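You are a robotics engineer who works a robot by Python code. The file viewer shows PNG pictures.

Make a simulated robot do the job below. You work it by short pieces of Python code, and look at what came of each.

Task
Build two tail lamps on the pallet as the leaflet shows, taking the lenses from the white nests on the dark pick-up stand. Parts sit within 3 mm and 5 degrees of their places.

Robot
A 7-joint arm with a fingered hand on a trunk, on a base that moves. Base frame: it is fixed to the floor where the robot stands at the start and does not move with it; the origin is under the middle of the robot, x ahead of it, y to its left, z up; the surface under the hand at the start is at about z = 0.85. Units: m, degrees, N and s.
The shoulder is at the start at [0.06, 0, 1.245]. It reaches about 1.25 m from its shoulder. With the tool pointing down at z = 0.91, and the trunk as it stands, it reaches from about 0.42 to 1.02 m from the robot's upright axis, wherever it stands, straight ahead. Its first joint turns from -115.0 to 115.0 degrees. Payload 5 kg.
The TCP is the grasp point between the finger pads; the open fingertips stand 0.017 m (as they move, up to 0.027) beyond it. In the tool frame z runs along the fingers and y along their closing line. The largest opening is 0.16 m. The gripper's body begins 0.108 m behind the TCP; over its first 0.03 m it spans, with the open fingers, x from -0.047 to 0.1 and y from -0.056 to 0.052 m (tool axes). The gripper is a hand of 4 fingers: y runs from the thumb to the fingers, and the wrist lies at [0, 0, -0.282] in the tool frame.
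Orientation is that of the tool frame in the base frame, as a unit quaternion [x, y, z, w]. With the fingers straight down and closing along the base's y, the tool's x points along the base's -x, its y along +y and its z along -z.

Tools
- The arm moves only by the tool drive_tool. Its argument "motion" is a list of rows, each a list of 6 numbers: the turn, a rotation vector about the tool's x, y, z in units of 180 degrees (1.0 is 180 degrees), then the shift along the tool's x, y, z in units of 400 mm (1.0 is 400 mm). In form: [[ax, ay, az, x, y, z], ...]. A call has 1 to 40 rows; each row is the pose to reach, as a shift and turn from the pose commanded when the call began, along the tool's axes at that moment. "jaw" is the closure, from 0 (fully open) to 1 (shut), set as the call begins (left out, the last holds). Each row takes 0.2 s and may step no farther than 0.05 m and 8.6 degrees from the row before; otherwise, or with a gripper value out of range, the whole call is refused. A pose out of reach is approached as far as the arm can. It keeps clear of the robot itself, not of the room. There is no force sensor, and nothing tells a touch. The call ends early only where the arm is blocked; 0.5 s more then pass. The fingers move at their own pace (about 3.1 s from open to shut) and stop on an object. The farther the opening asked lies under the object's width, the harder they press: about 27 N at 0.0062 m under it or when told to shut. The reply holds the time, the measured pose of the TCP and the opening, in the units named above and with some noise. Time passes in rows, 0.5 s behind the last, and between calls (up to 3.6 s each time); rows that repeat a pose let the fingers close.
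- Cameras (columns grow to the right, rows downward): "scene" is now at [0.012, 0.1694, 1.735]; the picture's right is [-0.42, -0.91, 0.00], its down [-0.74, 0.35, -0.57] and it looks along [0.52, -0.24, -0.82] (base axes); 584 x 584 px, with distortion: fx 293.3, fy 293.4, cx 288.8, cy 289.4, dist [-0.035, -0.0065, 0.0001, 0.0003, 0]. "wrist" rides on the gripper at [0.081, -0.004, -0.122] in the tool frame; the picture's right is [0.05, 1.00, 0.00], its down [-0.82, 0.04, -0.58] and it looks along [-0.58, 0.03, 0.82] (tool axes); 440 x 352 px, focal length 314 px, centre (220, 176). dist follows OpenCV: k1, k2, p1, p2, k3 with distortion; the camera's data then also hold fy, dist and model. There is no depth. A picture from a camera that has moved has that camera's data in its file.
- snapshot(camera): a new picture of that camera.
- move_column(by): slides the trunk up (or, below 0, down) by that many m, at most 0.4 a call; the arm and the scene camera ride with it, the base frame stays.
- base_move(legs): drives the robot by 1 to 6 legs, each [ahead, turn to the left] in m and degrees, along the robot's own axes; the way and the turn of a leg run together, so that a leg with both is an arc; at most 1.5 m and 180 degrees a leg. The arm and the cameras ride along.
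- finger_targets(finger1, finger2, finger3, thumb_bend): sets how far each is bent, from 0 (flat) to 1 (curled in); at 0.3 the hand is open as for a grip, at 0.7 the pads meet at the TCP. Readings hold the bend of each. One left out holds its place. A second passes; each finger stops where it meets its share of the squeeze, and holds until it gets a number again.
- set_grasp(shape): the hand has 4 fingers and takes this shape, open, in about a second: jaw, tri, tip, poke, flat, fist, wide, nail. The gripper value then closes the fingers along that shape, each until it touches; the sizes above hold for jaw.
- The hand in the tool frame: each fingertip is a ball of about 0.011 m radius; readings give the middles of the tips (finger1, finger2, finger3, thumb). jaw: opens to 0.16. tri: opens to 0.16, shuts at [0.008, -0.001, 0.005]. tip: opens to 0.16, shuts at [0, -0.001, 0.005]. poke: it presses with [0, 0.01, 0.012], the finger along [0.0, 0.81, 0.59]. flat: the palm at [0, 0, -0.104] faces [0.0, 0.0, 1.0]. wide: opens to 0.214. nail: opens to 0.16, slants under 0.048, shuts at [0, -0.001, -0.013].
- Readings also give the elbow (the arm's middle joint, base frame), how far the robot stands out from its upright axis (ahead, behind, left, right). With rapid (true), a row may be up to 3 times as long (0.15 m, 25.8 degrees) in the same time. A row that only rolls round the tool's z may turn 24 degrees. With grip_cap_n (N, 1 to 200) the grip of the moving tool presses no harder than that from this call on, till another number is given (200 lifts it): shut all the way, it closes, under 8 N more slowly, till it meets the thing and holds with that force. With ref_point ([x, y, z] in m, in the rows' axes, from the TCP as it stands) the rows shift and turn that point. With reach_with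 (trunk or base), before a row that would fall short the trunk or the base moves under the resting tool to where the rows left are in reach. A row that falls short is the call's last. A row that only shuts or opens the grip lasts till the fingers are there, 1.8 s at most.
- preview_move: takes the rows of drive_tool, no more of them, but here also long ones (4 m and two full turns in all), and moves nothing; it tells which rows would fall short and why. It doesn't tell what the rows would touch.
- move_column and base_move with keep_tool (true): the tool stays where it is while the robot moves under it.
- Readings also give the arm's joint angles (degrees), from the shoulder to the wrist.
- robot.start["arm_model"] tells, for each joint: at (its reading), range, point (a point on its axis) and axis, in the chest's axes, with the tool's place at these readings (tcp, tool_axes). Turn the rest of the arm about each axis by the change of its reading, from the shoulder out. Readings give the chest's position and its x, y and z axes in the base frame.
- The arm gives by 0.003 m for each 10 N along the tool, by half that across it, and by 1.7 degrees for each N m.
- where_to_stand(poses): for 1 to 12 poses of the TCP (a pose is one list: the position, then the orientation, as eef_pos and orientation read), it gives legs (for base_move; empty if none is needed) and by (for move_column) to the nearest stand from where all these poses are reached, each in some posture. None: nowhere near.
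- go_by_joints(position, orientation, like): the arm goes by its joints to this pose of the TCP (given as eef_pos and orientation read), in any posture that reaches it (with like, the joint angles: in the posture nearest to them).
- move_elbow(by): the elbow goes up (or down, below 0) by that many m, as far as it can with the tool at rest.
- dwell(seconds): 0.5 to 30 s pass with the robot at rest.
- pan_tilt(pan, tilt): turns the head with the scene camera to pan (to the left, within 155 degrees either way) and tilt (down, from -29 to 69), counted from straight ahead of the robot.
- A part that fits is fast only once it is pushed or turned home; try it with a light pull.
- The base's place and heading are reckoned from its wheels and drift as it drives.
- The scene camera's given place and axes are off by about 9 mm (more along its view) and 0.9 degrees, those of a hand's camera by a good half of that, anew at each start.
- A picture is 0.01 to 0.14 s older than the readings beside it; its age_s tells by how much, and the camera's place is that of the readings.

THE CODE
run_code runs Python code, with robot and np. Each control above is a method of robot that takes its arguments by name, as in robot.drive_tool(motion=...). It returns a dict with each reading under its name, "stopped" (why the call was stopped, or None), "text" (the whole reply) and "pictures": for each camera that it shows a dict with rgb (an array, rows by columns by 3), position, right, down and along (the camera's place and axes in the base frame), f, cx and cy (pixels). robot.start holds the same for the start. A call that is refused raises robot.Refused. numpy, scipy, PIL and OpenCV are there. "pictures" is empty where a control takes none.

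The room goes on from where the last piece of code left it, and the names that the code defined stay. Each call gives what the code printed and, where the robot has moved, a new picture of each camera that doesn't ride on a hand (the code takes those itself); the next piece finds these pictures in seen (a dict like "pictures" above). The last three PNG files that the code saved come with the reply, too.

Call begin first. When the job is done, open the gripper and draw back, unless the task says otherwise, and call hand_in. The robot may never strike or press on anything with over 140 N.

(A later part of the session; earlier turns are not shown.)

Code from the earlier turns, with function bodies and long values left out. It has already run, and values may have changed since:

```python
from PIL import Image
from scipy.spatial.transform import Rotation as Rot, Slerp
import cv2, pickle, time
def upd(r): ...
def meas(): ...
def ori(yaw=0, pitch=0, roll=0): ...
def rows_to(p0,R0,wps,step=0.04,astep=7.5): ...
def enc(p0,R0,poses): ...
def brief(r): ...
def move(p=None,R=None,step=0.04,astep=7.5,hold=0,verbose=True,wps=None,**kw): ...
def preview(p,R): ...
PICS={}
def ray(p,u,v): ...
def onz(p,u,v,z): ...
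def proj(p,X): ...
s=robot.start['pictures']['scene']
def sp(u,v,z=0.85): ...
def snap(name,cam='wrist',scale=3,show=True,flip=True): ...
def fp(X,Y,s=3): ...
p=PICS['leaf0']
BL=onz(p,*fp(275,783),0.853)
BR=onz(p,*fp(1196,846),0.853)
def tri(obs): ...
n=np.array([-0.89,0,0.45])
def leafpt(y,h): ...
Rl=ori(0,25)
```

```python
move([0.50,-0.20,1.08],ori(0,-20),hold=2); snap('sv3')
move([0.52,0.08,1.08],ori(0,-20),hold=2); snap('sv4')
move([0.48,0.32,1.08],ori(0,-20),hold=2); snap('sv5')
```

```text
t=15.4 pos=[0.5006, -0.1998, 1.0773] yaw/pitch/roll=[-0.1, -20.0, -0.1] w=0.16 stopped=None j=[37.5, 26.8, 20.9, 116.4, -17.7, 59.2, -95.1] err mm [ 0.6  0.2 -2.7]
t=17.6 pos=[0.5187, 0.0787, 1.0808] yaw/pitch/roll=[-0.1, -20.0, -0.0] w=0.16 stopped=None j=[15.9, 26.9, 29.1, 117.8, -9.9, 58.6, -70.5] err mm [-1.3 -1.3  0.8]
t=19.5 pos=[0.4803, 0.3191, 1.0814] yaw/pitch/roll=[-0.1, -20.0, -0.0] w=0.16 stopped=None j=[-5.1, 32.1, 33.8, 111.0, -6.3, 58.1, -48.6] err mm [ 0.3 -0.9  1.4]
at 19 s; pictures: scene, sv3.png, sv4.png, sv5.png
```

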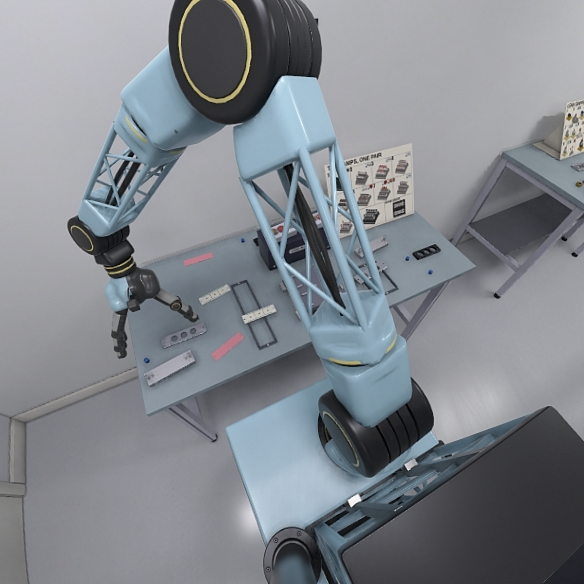

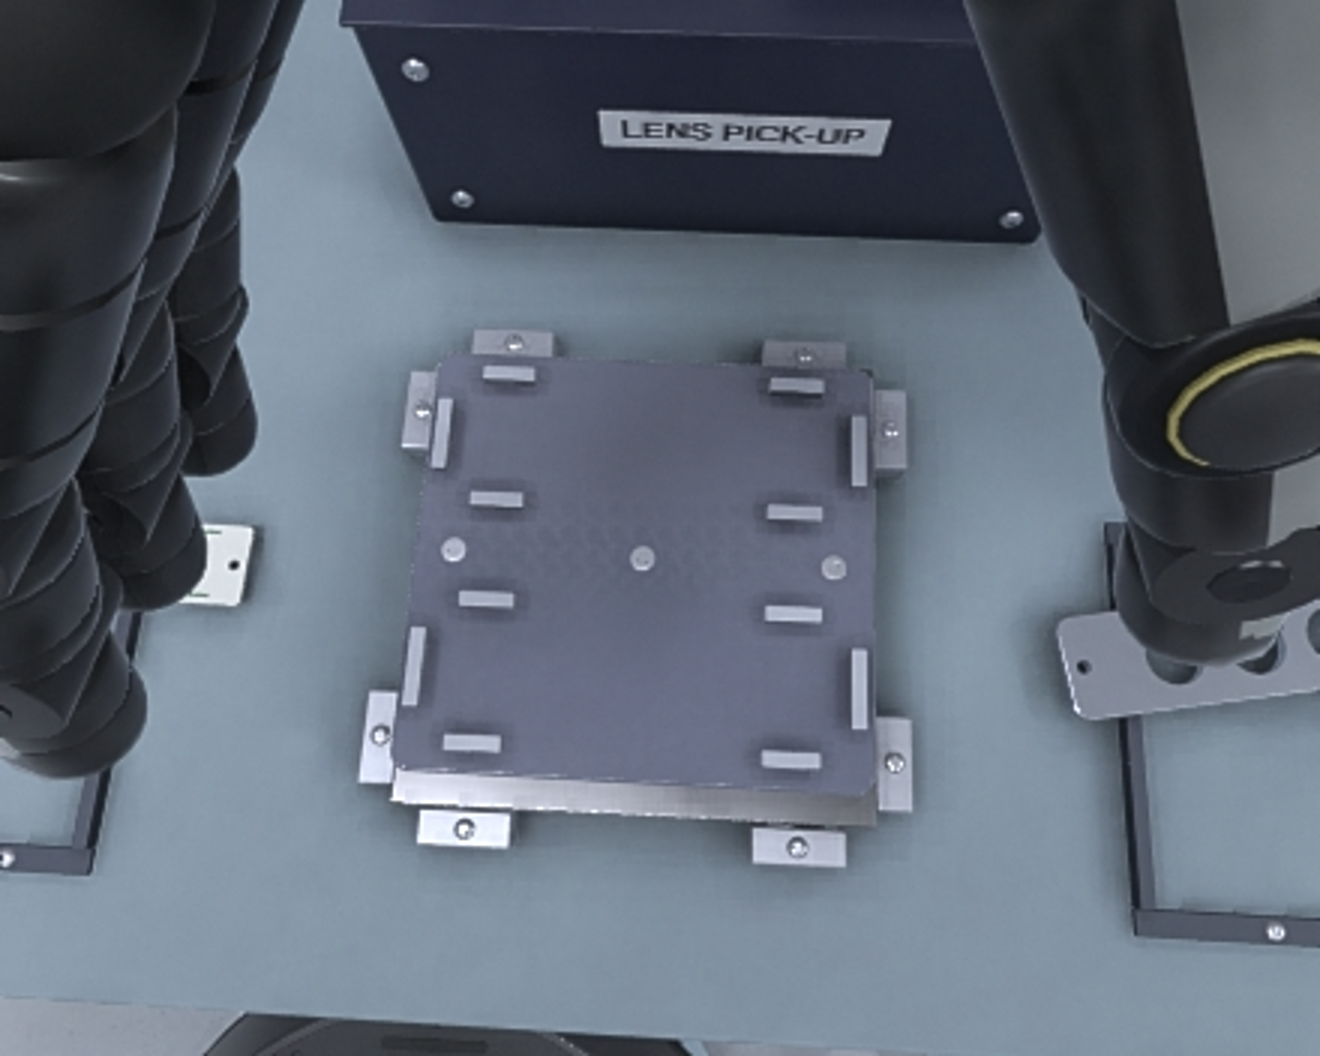

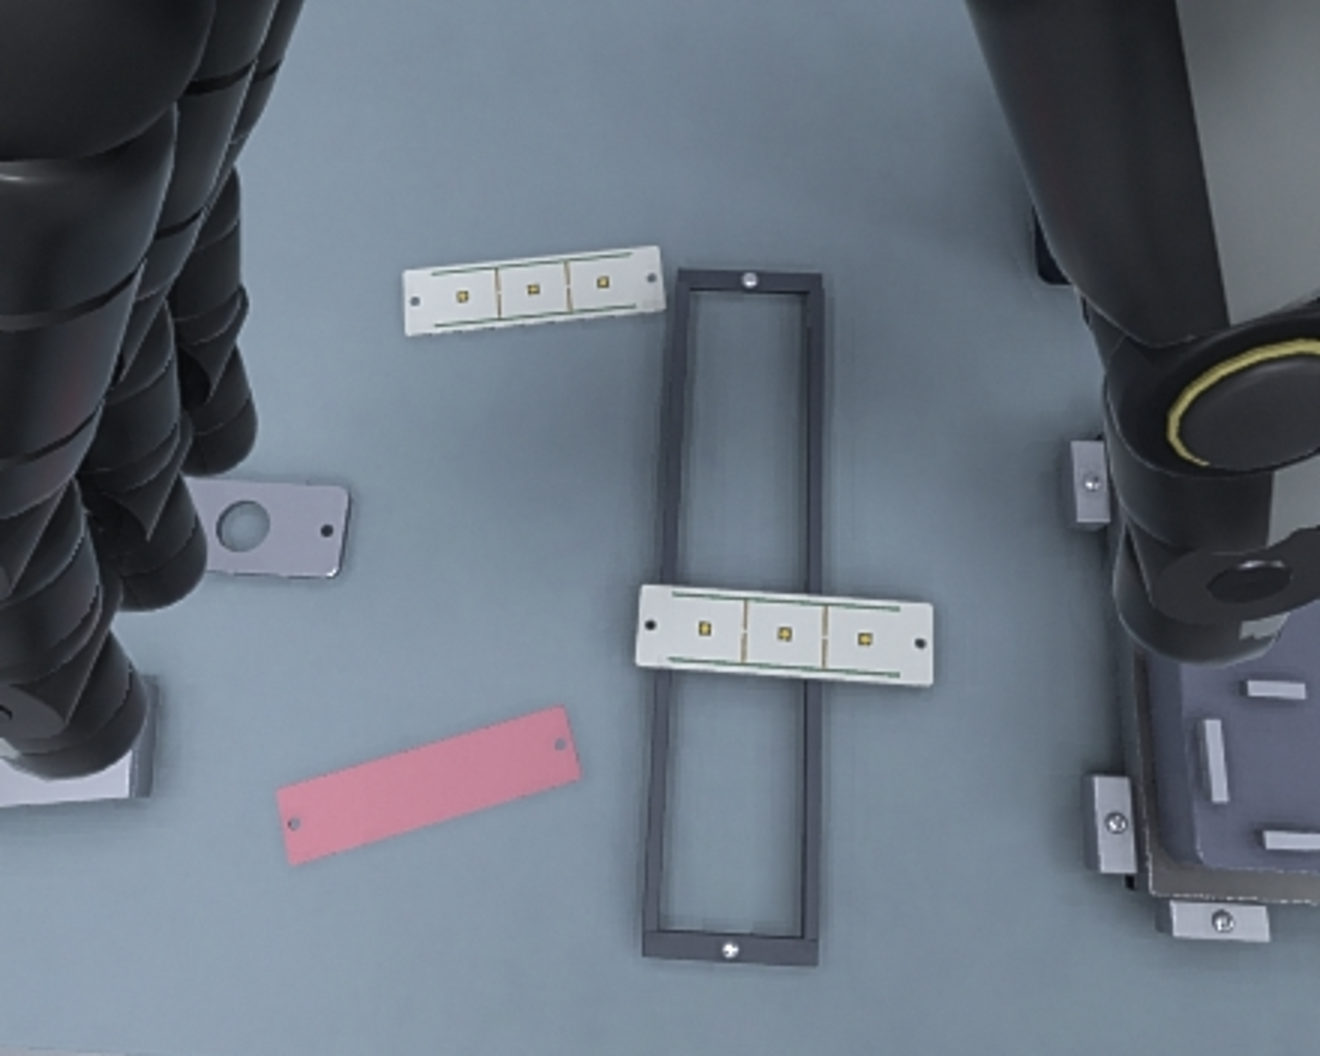

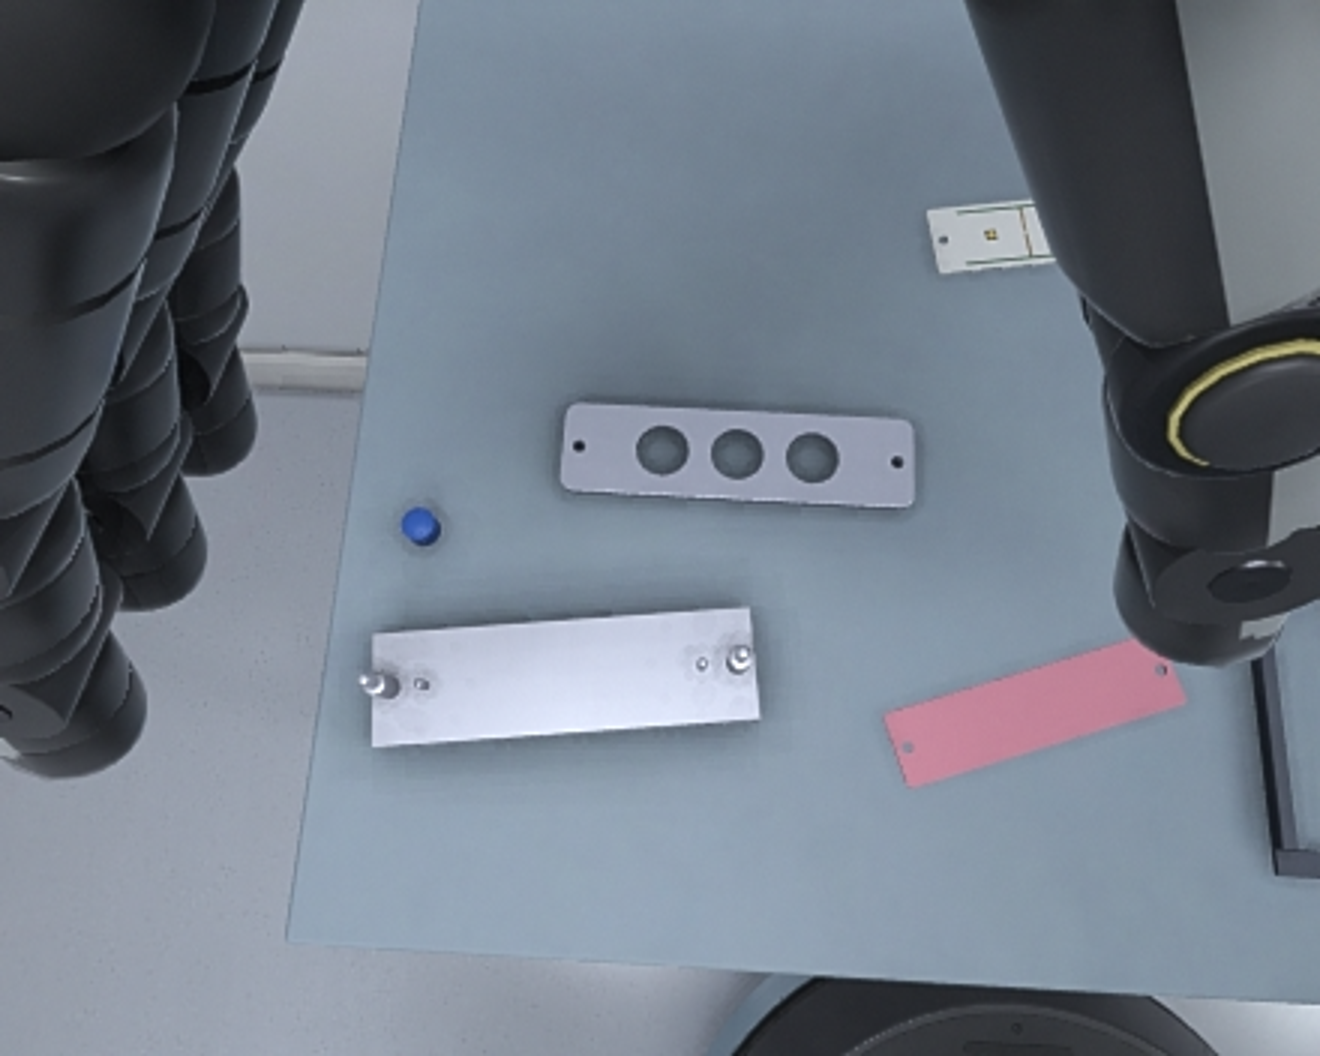

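```python
move([0.70,0.12,1.10],ori(0,0),hold=2); snap('sv6')
move([0.76,0.02,1.13],ori(-60,0),hold=2); snap('sv7')
move([0.74,-0.17,1.13],ori(0,-12),hold=2); snap('sv8')
```

```text
t=21.9 pos=[0.7026, 0.1182, 1.0992] yaw/pitch/roll=[0.0, -0.0, -0.1] w=0.16 stopped=None j=[9.2, 31.8, 25.8, 102.7, -17.6, 49.5, -65.2] err mm [ 2.6 -1.8 -0.8]
t=24.2 pos=[0.7591, 0.0213, 1.1281] yaw/pitch/roll=[-60.0, 0.2, -0.0] w=0.16 stopped=None j=[6.2, 32.3, 11.0, 94.1, -7.3, 54.2, -22.6] err mm [-0.9  1.3 -1.9]
t=26.5 pos=[0.7391, -0.1678, 1.1291] yaw/pitch/roll=[0.2, -11.9, 0.0] w=0.16 stopped=None j=[28.0, 40.0, 23.4, 83.9, -17.3, 71.6, -91.0] err mm [-0.9  2.2 -0.9]
at 26 s; pictures: scene, sv6.png, sv7.png, sv8.png
```

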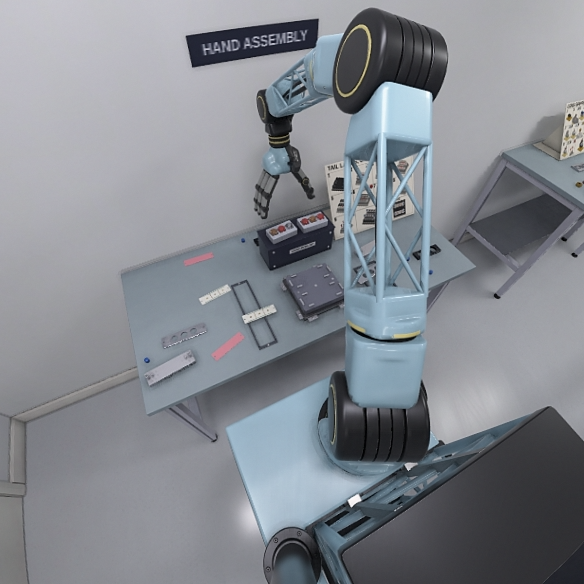

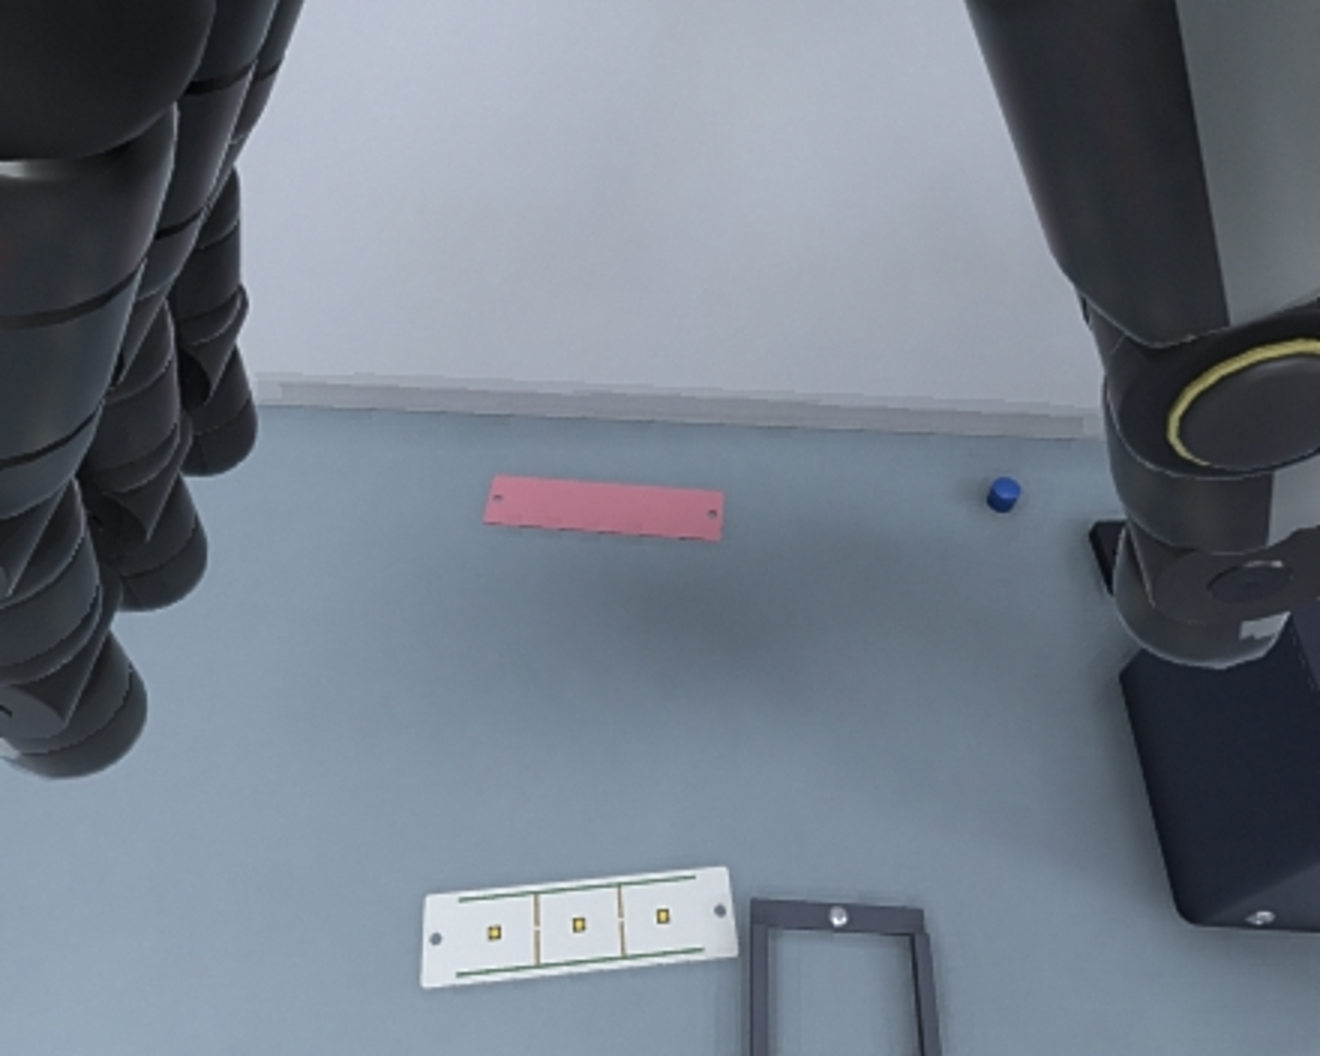

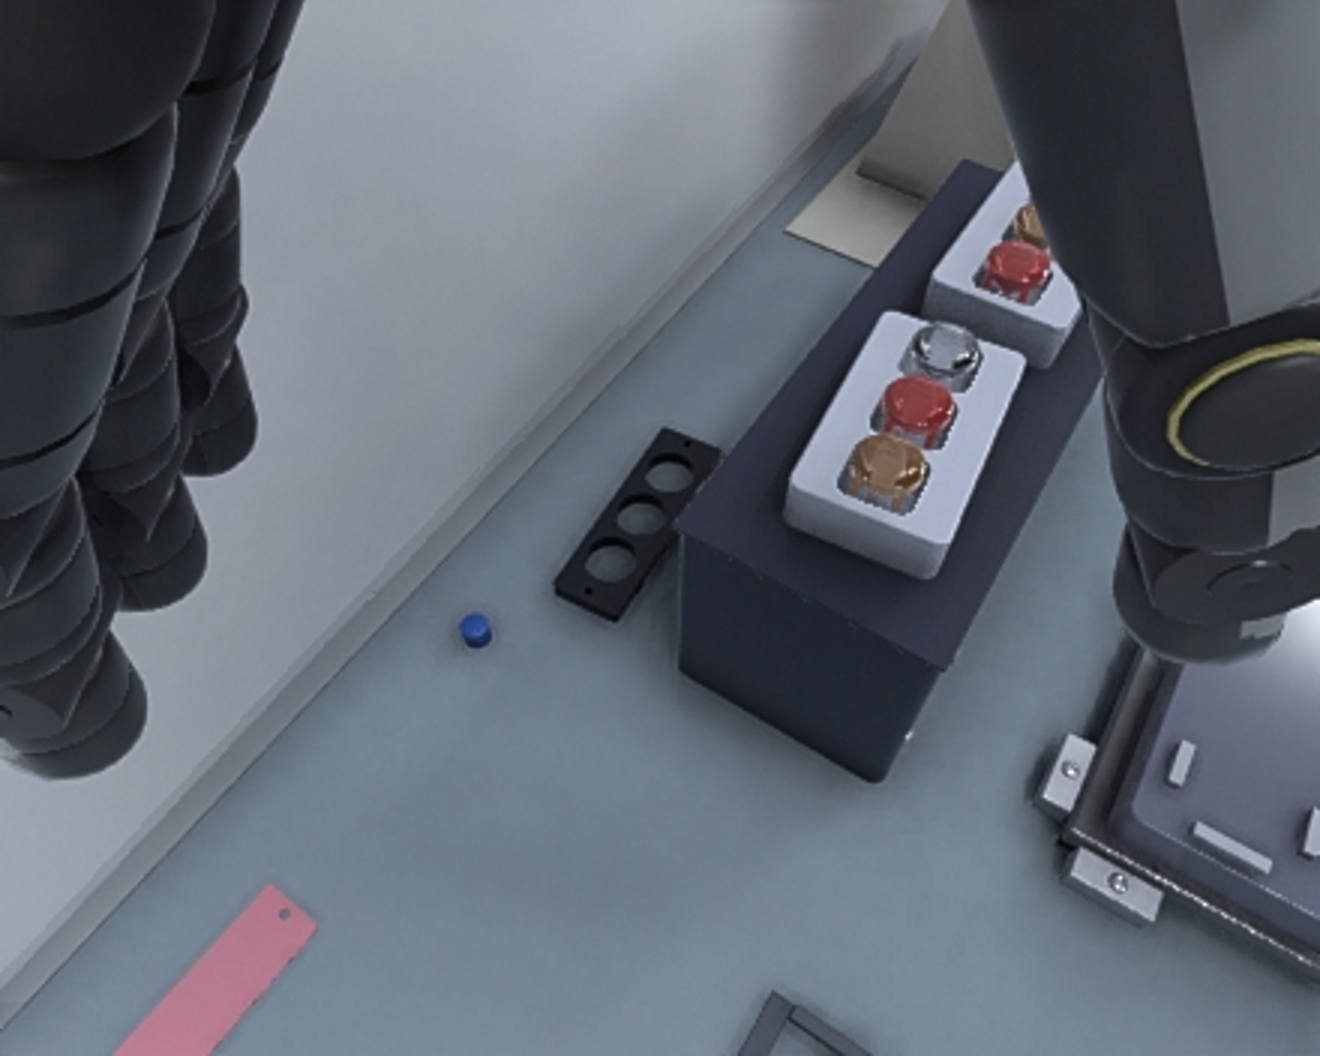

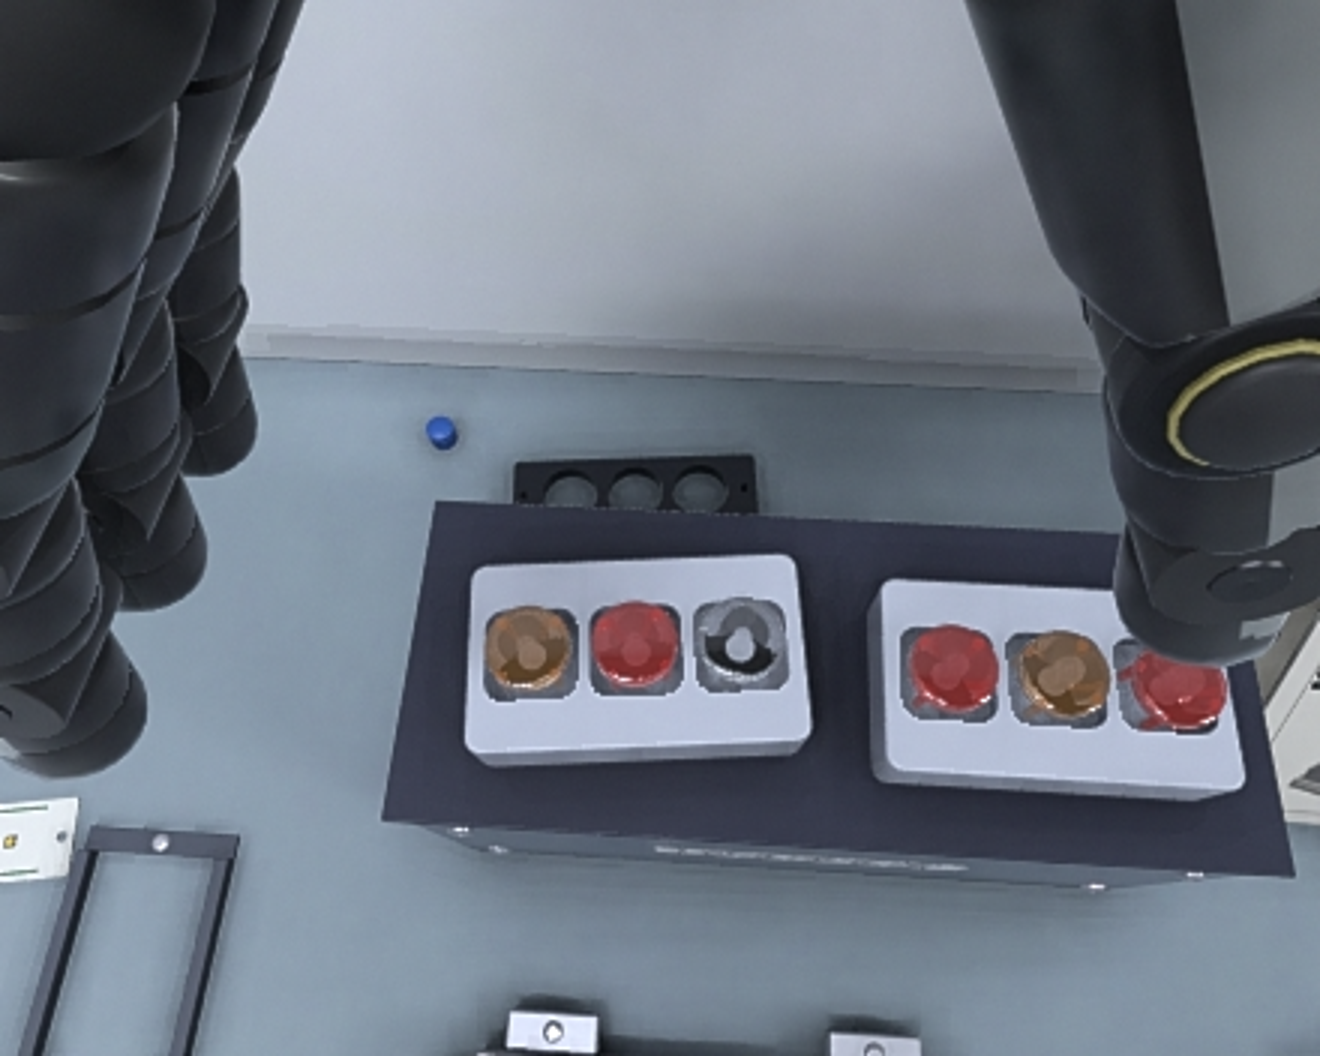

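```python
t0=time.time()
move([0.50,-0.20,1.08],ori(0,-20))
for i in range(8):
    r=upd(robot.dwell(seconds=0.5)); p=snap(f'n{i}',show=False)
    g=cv2.cvtColor(p['rgb'],cv2.COLOR_RGB2GRAY).astype(np.float32)[70:300,110:330]
    if i==0: g0=g
    print(r['time_s'],r['eef_pos'],r['orientation'],p['position'],p['along'],r['chest position'],r['robot x, y, heading'],np.round(cv2.phaseCorrelate(g0.copy(),g.copy())[0],2))
print(time.time()-t0)
print(robot.snapshot(camera='wrist')['text'])
```

```text
t=28.3 pos=[0.4982, -0.201, 1.0793] yaw/pitch/roll=[0.3, -19.7, 0.2] w=0.16 stopped=None j=[38.1, 26.5, 21.1, 116.7, -17.5, 58.9, -95.9] err mm [-1.8 -1.  -0.7]
28.8 [0.4986, -0.2008, 1.0793] [-0.002, 0.985, 0.001, -0.173] [ 0.4642 -0.2039  1.22  ] [ 0.2634  0.035  -0.964 ] [-0.0003, -0.0014, 1.2448] [0.0017, -0.0004, 0.2] [ 0.5 -0. ]
29.3 [0.4986, -0.2008, 1.0794] [-0.002, 0.985, 0.001, -0.173] [ 0.4642 -0.2039  1.22  ] [ 0.2634  0.0349 -0.964 ] [-0.0003, -0.0013, 1.2448] [0.0017, -0.0004, 0.2] [ 0.52 -0.  ]
29.8 [0.4987, -0.2008, 1.0794] [-0.002, 0.985, 0.001, -0.173] [ 0.4643 -0.2039  1.22  ] [ 0.2634  0.0349 -0.964 ] [-0.0003, -0.0013, 1.2448] [0.0017, -0.0004, 0.2] [ 0.52 -0.03]
30.3 [0.4987, -0.2008, 1.0794] [-0.002, 0.985, 0.001, -0.173] [ 0.4643 -0.2039  1.22  ] [ 0.2635  0.0349 -0.964 ] [-0.0003, -0.0013, 1.2448] [0.0017, -0.0004, 0.2] [ 0.51 -0.07]
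30.8 [0.4987, -0.2008, 1.0794] [-0.002, 0.985, 0.001, -0.173] [ 0.4643 -0.2039  1.22  ] [ 0.2635  0.0349 -0.964 ] [-0.0003, -0.0013, 1.2448] [0.0017, -0.0004, 0.2] [ 0.51 -0.08]
31.3 [0.4987, -0.2008, 1.0794] [-0.002, 0.985, 0.001, -0.173] [ 0.4643 -0.2039  1.22  ] [ 0.2635  0.0349 -0.964 ] [-0.0003, -0.0013, 1.2448] [0.0017, -0.0004, 0.2] [ 0.53 -0.07]
31.8 [0.4987, -0.2008, 1.0794] [-0.002, 0.985, 0.001, -0.173] [ 0.4643 -0.2039  1.22  ] [ 0.2635  0.0349 -0.964 ] [-0.0003, -0.0013, 1.2448] [0.0017, -0.0004, 0.2] [ 0.52 -0.1 ]
32.3 [0.4987, -0.2008, 1.0794] [-0.002, 0.985, 0.001, -0.173] [ 0.4643 -0.2039  1.22  ] [ 0.2635  0.0349 -0.964 ] [-0.0003, -0.0013, 1.2448] [0.0017, -0.0004, 0.2] [ 0.51 -0.07]
6.9791247844696045
taken
at 32 s; pictures: scene
```

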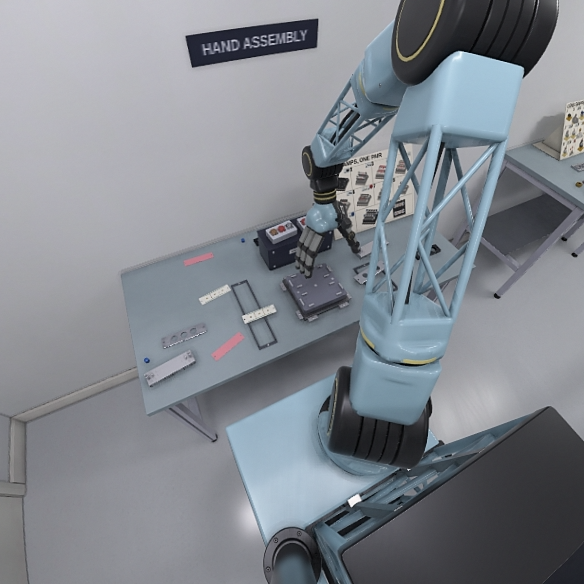

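```python
def tori(yaw,pitch=0,roll=0): return ori(yaw,pitch,roll)
C=np.array([0.54,0.09,0.855])
AX=np.array([-0.58,0.03,0.82]);AX/=np.linalg.norm(AX); CP=np.array([0.081,-0.004,-0.122])
def lookpose(target,R,d):
    cam=np.array(target)-R.apply(AX)*d
    return cam-R.apply(CP)
views=[(0,-20,0,0.30),(0,5,0,0.30),(30,-20,0,0.28),(-45,-25,0,0.30),(-90,-30,0,0.27),(-90,0,0,0.30),(-90,0,20,0.32),(-90,-10,-20,0.30),(-135,-10,0,0.30),(-180,0,0,0.30),(-180,-25,0,0.25),(-225,-15,0,0.28),(-90,-15,0,0.23),(-90,-15,0,0.40)]
for i,(y,pi,ro,d) in enumerate(views):
    R=ori(y,pi,ro); P=lookpose(C,R,d)
    if i==12: move(P+[0,0,0.03],ori(-160,-10),verbose=False)
    r=move(P,R,hold=3)
    if r['stopped']: break
    snap(f'c{i}',show=False)
def sheet(names,fn,cols=4,scale=1):
    ims=[PICS[n]['rgb'][::-1,::-1] for n in names]
    while len(ims)%cols: ims.append(np.zeros_like(ims[0]))
    im=np.vstack([np.hstack(ims[i:i+cols]) for i in range(0,len(ims),cols)])
    Image.fromarray(im).resize((int(im.shape[1]*scale),int(im.shape[0]*scale)),Image.BICUBIC).save(fn)
sheet([f'c{i}' for i in range(14) if f'c{i}' in PICS],'sheet.png')
```

```text
t=34.6 pos=[0.4962, 0.0863, 1.003] yaw/pitch/roll=[0.1, -20.0, 0.0] w=0.16 stopped=None j=[13.2, 32.8, 26.9, 122.4, -13.5, 48.5, -67.0] err mm [0.8 1.3 1.1]
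t=36.4 pos=[0.4364, 0.088, 0.968] yaw/pitch/roll=[-0.2, 4.8, 0.0] w=0.16 stopped=None j=[-5.3, 22.3, 9.3, 146.2, -33.6, 8.5, -42.8] err mm [-1.1  3.  -1.3]
t=38.3 pos=[0.5103, 0.0671, 0.9823] yaw/pitch/roll=[29.9, -19.8, 0.0] w=0.16 stopped=None j=[12.7, 36.2, 29.8, 121.7, -29.2, 50.1, -81.2] err mm [ 2.2  0.5 -0.3]
t=41.2 pos=[0.5135, 0.11, 1.0047] yaw/pitch/roll=[-45.0, -25.1, -0.0] w=0.16 stopped=None j=[19.3, 33.7, 26.3, 122.3, 7.0, 43.7, -45.5] err mm [-0.6  1.1 -0.6]
t=43.3 pos=[0.5344, 0.1042, 0.9774] yaw/pitch/roll=[-90.3, -29.9, -0.2] w=0.16 stopped=None j=[31.1, 35.6, 30.9, 131.2, 33.1, 23.3, -35.7] err mm [-1.5 -1.5 -0.2]
t=45.5 pos=[0.5335, 0.1852, 0.9791] yaw/pitch/roll=[-90.2, -0.0, 0.2] w=0.16 stopped=None j=[-21.4, 28.7, -0.1, 126.8, -0.1, 24.5, 21.6] err mm [-1.5  3.   1.3]
t=47.2 pos=[0.4856, 0.1955, 0.9827] yaw/pitch/roll=[-90.1, -0.2, 20.0] w=0.16 stopped=None j=[-54.0, 25.4, -25.7, 143.8, -5.7, -4.3, 37.9] err mm [-1.6  1.8 -1.1]
t=49.8 pos=[0.5756, 0.1622, 0.9864] yaw/pitch/roll=[-90.0, -10.1, -19.9] w=0.16 stopped=None j=[0.0, 38.5, 13.5, 110.0, 6.6, 50.3, 5.2] err mm [-1.7  1.8  0.1]
t=52.0 pos=[0.5862, 0.1427, 0.9925] yaw/pitch/roll=[-134.8, -9.9, -0.2] w=0.16 stopped=None j=[-12.1, 27.3, 0.3, 127.4, 18.2, 17.7, 40.3] err mm [0.6 0.1 0.5]
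t=54.1 pos=[0.6315, 0.0939, 0.9778] yaw/pitch/roll=[-179.9, -0.0, -0.1] w=0.16 stopped=None j=[-26.6, 35.4, -21.2, 116.6, 23.5, 32.1, 78.7] err mm [-0.7 -1.1 -0. ]
t=55.6 pos=[0.5621, 0.0941, 0.955] yaw/pitch/roll=[-179.9, -25.1, -0.1] w=0.16 stopped=None j=[-11.3, 29.1, 2.6, 142.1, 23.8, -17.0, 78.9] err mm [-0.6  0.6 -1.1]
t=57.9 pos=[0.5766, 0.0593, 0.9789] yaw/pitch/roll=[134.9, -15.1, 0.1] w=0.16 stopped=None j=[-54.7, 38.9, -48.9, 131.0, 50.7, 19.8, 102.1] err mm [-2.1  1.8  0.2]
t=63.0 pos=[0.5377, 0.1233, 0.9316] yaw/pitch/roll=[-90.0, -15.0, 0.0] w=0.16 stopped=None j=[13.2, 35.9, 22.1, 130.6, 8.6, 14.3, -3.5] err mm [ 0.6  0.3 -0.2]
t=64.6 pos=[0.527, 0.1815, 1.0917] yaw/pitch/roll=[-90.0, -15.0, 0.2] w=0.16 stopped=None j=[10.1, 17.2, 26.0, 128.8, 13.0, 32.4, 3.9] err mm [-5.1 -0.4  0.5]
at 65 s; pictures: scene, sheet.png
```

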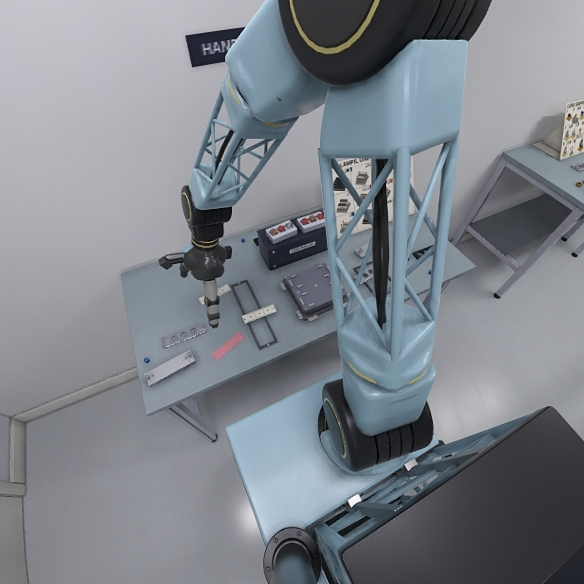

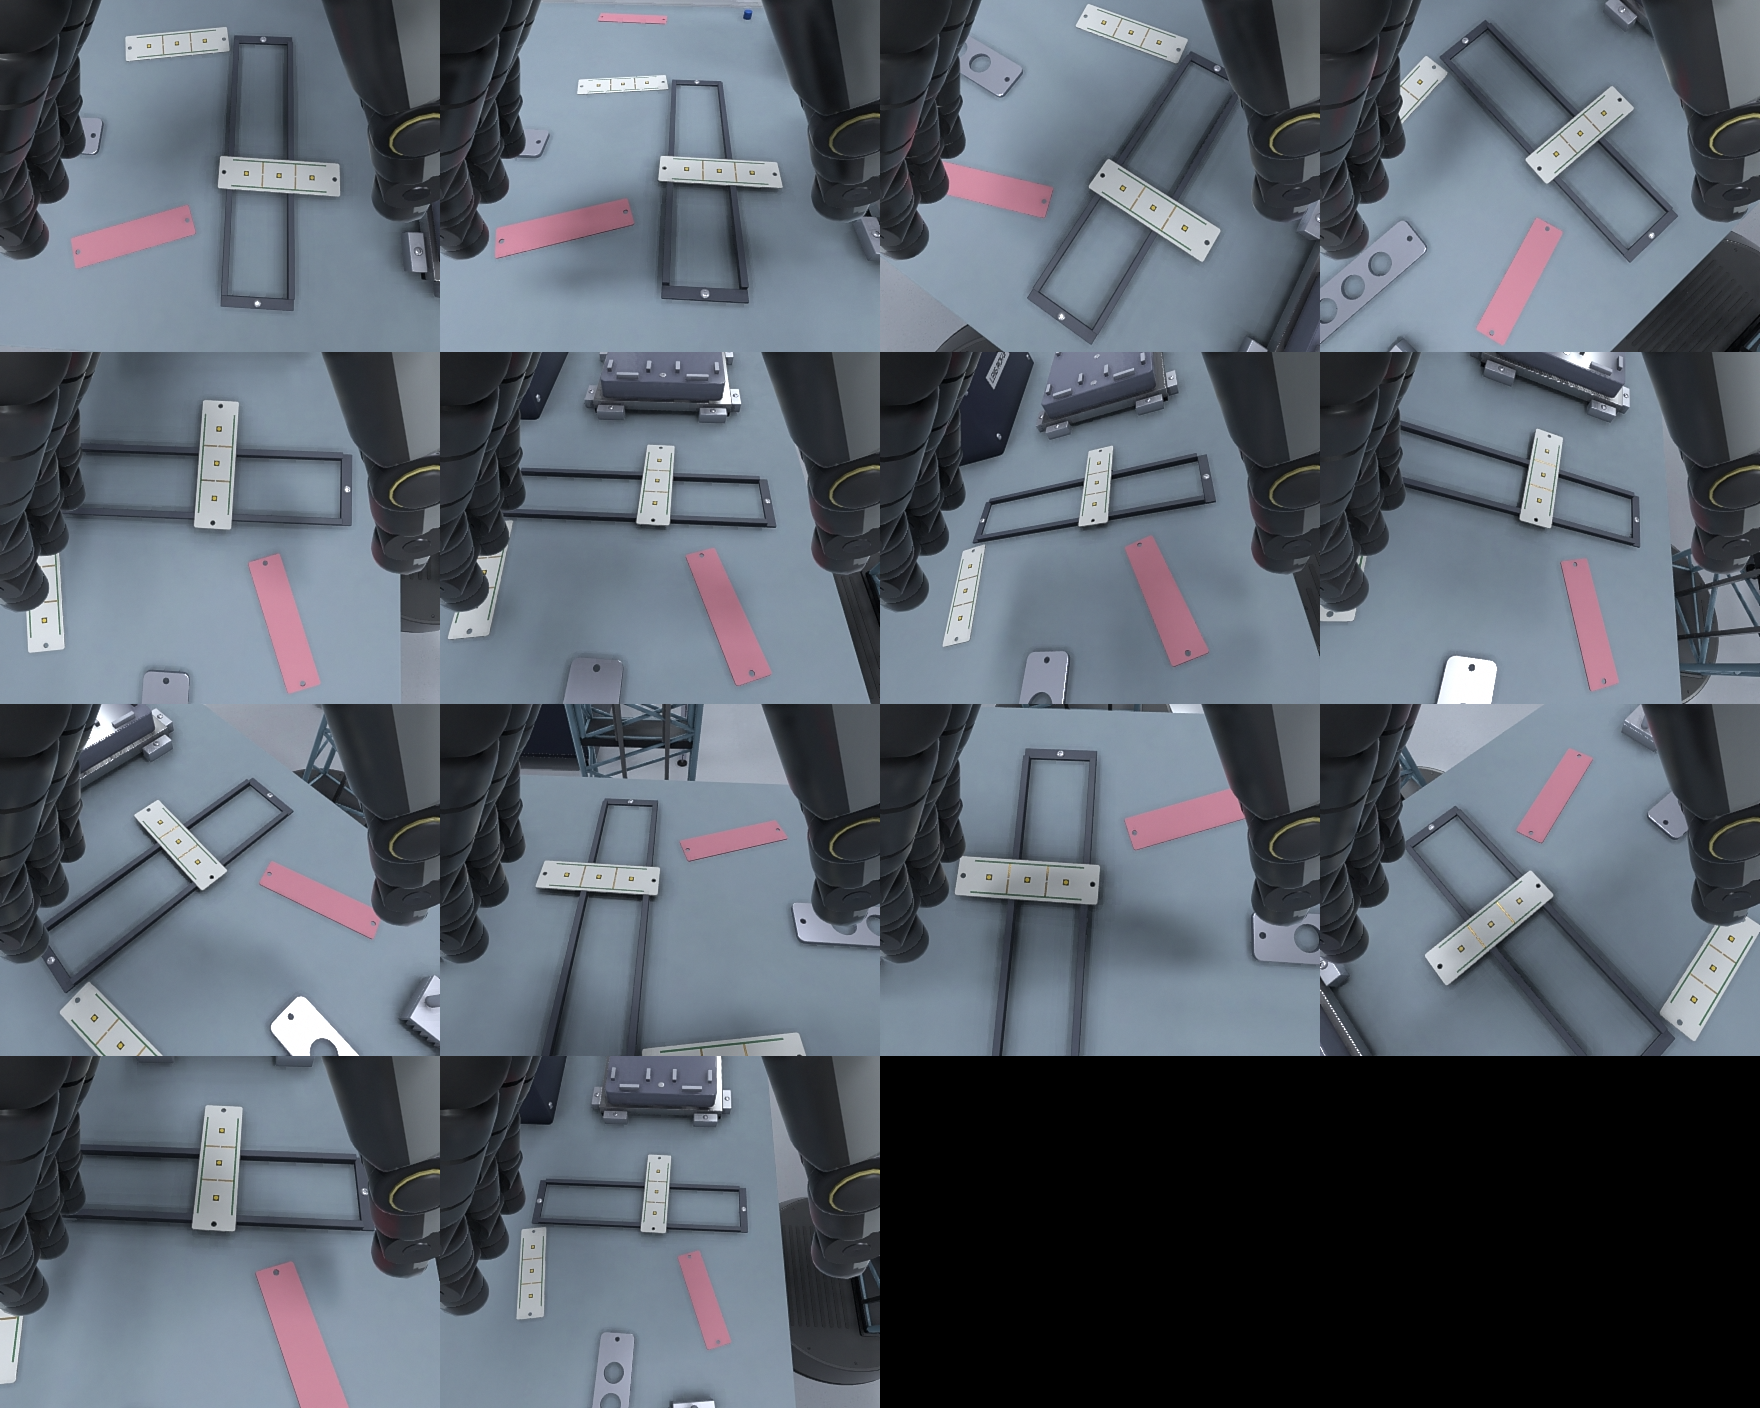

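```python
from scipy.optimize import least_squares
from scipy import ndimage as ndi
p=PICS['sv4']
F0={'b2h1':(650,625,.862),'b2l1':(705,628,.862),'b2l2':(785,633,.862),'b2l3':(865,638,.862),'b2h2':(920,643,.862),
'b1h1':(414,301,.852),'b1l1':(462,296,.852),'b1l2':(533,289,.852),'b1l3':(603,282,.852),'b1h2':(652,278,.852),
'p1':(293,823,.851),'p2':(560,744,.851),'bz':(327,530,.853)}
X0={k:onz(p,*fp(u,v),z) for k,(u,v,z) in F0.items()}
def blob(p,uv,rad,search=4):
    im=p['rgb'].astype(np.float32); u,v=uv
    W=int(np.ceil(rad*2+search+3))
    iu,iv=int(u),int(v)
    if iu-W<0 or iv-W<0 or iu+W>=440 or iv+W>=352: return None
    pt=im[iv-W:iv+W+1,iu-W:iu+W+1]
    yy,xx=np.mgrid[iv-W:iv+W+1,iu-W:iu+W+1]+0.5
    best=None
    # search for the best centre-surround
    g=ndi.gaussian_filter(pt,(rad*.5,rad*.5,0)); k=int(rad*2.2)*2+1
    md=ndi.median_filter(pt,size=(k,k,1))
    d=np.linalg.norm(g-md,axis=2)*((xx-u)**2+(yy-v)**2<=search**2)
    j=np.unravel_index(d.argmax(),d.shape); cu,cv=xx[j],yy[j]; bg=md[j]
    if d.max()<20 or bg.mean()<110: return None
    for it in range(5):
        r=np.hypot(xx-cu,yy-cv)
        D=np.linalg.norm(pt-bg,axis=2); m=r<rad+1.2
        top=np.percentile(D[r<max(rad*.8,1.2)],50)
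        w=np.clip((D/top-0.2)/0.7,0,1)*m
        cu,cv=(w*xx).sum()/w.sum(),(w*yy).sum()/w.sum()
    return cu,cv
CAL=np.zeros(9) # dpos(3) in cam frame, drot(3), df, dcx, dcy
def cam(p,c=None):
    c=CAL if c is None else c
    M=np.stack([p['right'],p['down'],p['along']],1); M=Rot.from_matrix(M).as_matrix()
    pos=p['position']+M@c[:3]; M2=M@Rot.from_rotvec(c[3:6]).as_matrix()
    return dict(position=pos,right=M2[:,0],down=M2[:,1],along=M2[:,2],f=p['f']+c[6],cx=p['cx']+c[7],cy=p['cy']+c[8],rgb=p['rgb'])
names=[f'c{i}' for i in range(14)]+['sv4']
def detect(X,search):
    obs=[]
    for n in names:
        q=cam(PICS[n])
        for k,x in X.items():
            dist=(x-q['position'])@q['along']
            b=blob(q,proj(q,x)[0],0.0022*q['f']/dist,search)
            if b is not None: obs.append((n,k,*b))
    return obs
keys=list(X0)
def BA(obs,X,free=range(6),fs=1.0):
    free=list(free)
    def res(z):
        c=CAL.copy(); c[free]=z[:len(free)]; P=z[len(free):].reshape(-1,3)
        qs={n:cam(PICS[n],c) for n in names}
        return np.concatenate([proj(qs[n],P[keys.index(k)])[0]-[u,v] for n,k,u,v in obs])
    z0=np.r_[CAL[free],np.concatenate([X[k] for k in keys])]
    o=least_squares(res,z0,loss='soft_l1',f_scale=fs,x_scale='jac')
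    c=CAL.copy(); c[free]=o.x[:len(free)]
    return c,dict(zip(keys,o.x[len(free):].reshape(-1,3))),o.fun.reshape(-1,2)
X=X0
for srch in (8,6,4,3):
    obs=detect(X,srch); CAL,X,rs=BA(obs,X)
    print(len(obs),np.round(CAL[:3]*1000,2),np.round(np.degrees(CAL[3:6]),2),np.median(np.linalg.norm(rs,axis=1)))
for n in names:
    m=[i for i,o in enumerate(obs) if o[0]==n]; print(n,len(m),np.round(np.median(rs[m],0),2),np.round(rs[m].std(0),2))
for k in keys: print(k,np.round(X[k],4))
```

```text
158 [ -3.44   0.98 -19.84] [ 0.14  0.41 -0.69] 0.7930862448861313
161 [ -3.59   1.02 -19.85] [ 0.14  0.44 -0.65] 0.8098713868284015
161 [ -3.42   0.92 -20.43] [ 0.13  0.4  -0.7 ] 0.8050998618579451
160 [ -3.29   1.11 -20.18] [ 0.17  0.38 -0.64] 0.8153573990574243
c0 13 [0.17 0.72] [0.15 0.2 ]
c1 13 [-0.84 -0.19] [0.22 0.19]
c2 12 [ 0.98 -0.26] [0.21 0.26]
c3 10 [0.66 0.6 ] [0.07 0.2 ]
c4 10 [-0.01 -0.93] [0.35 0.14]
c5 11 [-0.41  0.42] [0.32 0.51]
c6 13 [-0.21 -0.55] [0.18 0.2 ]
c7 8 [-0.39  1.01] [0.17 0.42]
c8 10 [0.35 0.32] [0.25 0.23]
c9 8 [ 0.52 -0.87] [0.38 0.25]
c10 7 [0.44 0.08] [0.62 0.2 ]
c11 13 [-0.59  0.4 ] [0.49 0.45]
c12 6 [-0.22 -0.61] [0.1  0.16]
c13 13 [0.11 0.63] [0.5  0.39]
sv4 13 [-0.1  -0.84] [0.31 0.33]
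b2h1 [0.5438 0.086  0.8603]
b2l1 [0.5436 0.0636 0.8609]
b2l2 [0.5432 0.0309 0.8607]
b2l3 [ 0.5428 -0.0018  0.8608]
b2h2 [ 0.5425 -0.0242  0.8607]
b1h1 [0.6898 0.2047 0.852 ]
b1l1 [0.6939 0.1827 0.8515]
b1l2 [0.6993 0.1505 0.8514]
b1l3 [0.7037 0.118  0.8522]
b1h2 [0.7074 0.0957 0.8518]
p1 [0.457  0.2234 0.8528]
p2 [0.4942 0.1197 0.8528]
bz [0.5774 0.2276 0.8557]
at 65 s; pictures: none, as the robot has not moved
```

```python
def BA2(obs,X,free,sp=0.0006,sr=0.001,spx=0.15,k1=False):
    free=list(free); nv=len(names)
    idx={n:[i for i,o in enumerate(obs) if o[0]==n] for n in names}
    ki=np.array([keys.index(o[1]) for o in obs]); uv=np.array([o[2:] for o in obs])
    def res(z):
        c=np.zeros(9); c[free]=z[:len(free)]; k=z[len(free)]; z=z[len(free)+1:]
        D=z[:nv*6].reshape(-1,6); P=z[nv*6:].reshape(-1,3); out=np.zeros((len(obs),2))
        for j,n in enumerate(names):
            cc=c.copy(); cc[:6]+=D[j]; q=cam(PICS[n],cc)
            if k1: q['dist']=[k,0]
            out[idx[n]]=proj(q,P[ki[idx[n]]])-uv[idx[n]]
        return np.r_[out.ravel()/spx,(D/([sp]*3+[sr]*3)).ravel(),k*1e-3]
    z0=np.r_[CAL[free],0,np.zeros(nv*6),np.concatenate([X[k] for k in keys])]
    o=least_squares(res,z0,loss='soft_l1',f_scale=2,x_scale='jac')
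    c=np.zeros(9); c[free]=o.x[:len(free)]
    cov=np.linalg.pinv(o.jac.T@o.jac); sd=np.sqrt(np.diag(cov))[:len(free)+1]
    z=o.x[len(free)+1:]
    print('cost',round(o.cost,1),'pos',np.round(c[:3]*1e3,2),'rot',np.round(np.degrees(c[3:6]),2),'int',np.round(c[6:],2),'k',round(o.x[len(free)],4),'sd',np.round(sd,4),'px',np.median(np.abs(o.fun[:len(obs)*2]))*spx)
    return c,dict(zip(keys,z[nv*6:].reshape(-1,3))),z[:nv*6].reshape(-1,6)
for fr,k1 in ((range(6),False),(range(7),False),(range(9),False),(range(9),True)):
    c,X2,D=BA2(obs,X,fr,k1=k1)
    print(np.round(X2['b1l2'],4),np.round(X2['p1'],4),np.round(X2['b2l2'],4),np.linalg.norm(X2['b2h1']-X2['b2h2']),np.linalg.norm(X2['b1h1']-X2['b1h2']),np.linalg.norm(X2['p1']-X2['p2']),np.round(D.std(0)*1e3,2))
```

```text
cost 125.0 pos [ -1.51   0.81 -12.71] rot [0.15 0.06 0.11] int [0. 0. 0.] k -0.0 sd [0.0003 0.0004 0.0016 0.0006 0.001  0.0019 0.    ] px 0.05210272465646426
[0.6959 0.1469 0.8518] [0.4606 0.2215 0.8526] [0.5422 0.0323 0.8602] 0.10760174619936397 0.10781905176022029 0.10767909100978121 [0.38 0.65 0.58 0.61 0.53 0.7 ]
cost 125.0 pos [ -1.51   0.84 -12.71] rot [0.16 0.06 0.1 ] int [-0.18  0.    0.  ] k -0.0 sd [3.000e-04 4.000e-04 1.600e-03 7.000e-04 1.000e-03 1.900e-03 7.848e-01
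 0.000e+00] px 0.05186686938999685
[0.696  0.1469 0.8518] [0.4606 0.2216 0.8526] [0.5422 0.0322 0.8602] 0.10766286768049943 0.10787881954351439 0.10773134215579704 [0.38 0.64 0.58 0.61 0.53 0.7 ]
cost 122.2 pos [ -1.78   1.12 -12.7 ] rot [0.06 0.04 0.1 ] int [ 0.53 -0.39  0.81] k 0.0 sd [4.000e-04 4.000e-04 1.600e-03 1.300e-03 1.000e-03 1.900e-03 9.215e-01
 2.409e-01 4.934e-01 0.000e+00] px 0.051449154205300836
[0.6955 0.1468 0.852 ] [0.4608 0.2212 0.8527] [0.5422 0.0324 0.8603] 0.10738517493078549 0.10753068568056394 0.10742147583854787 [0.37 0.65 0.58 0.55 0.51 0.7 ]
cost 122.2 pos [ -1.78   1.13 -12.85] rot [0.07 0.04 0.09] int [ 0.53 -0.38  0.78] k 0.0015 sd [4.000e-04 4.000e-04 1.700e-03 1.400e-03 1.000e-03 1.900e-03 9.216e-01
 2.426e-01 5.049e-01 5.600e-03] px 0.05169184716532982
[0.6955 0.1468 0.852 ] [0.4608 0.2212 0.8527] [0.5422 0.0324 0.8603] 0.10741846379989069 0.10753195509745274 0.10742699988797308 [0.37 0.64 0.58 0.57 0.51 0.7 ]
at 65 s; pictures: none, as the robot has not moved
```

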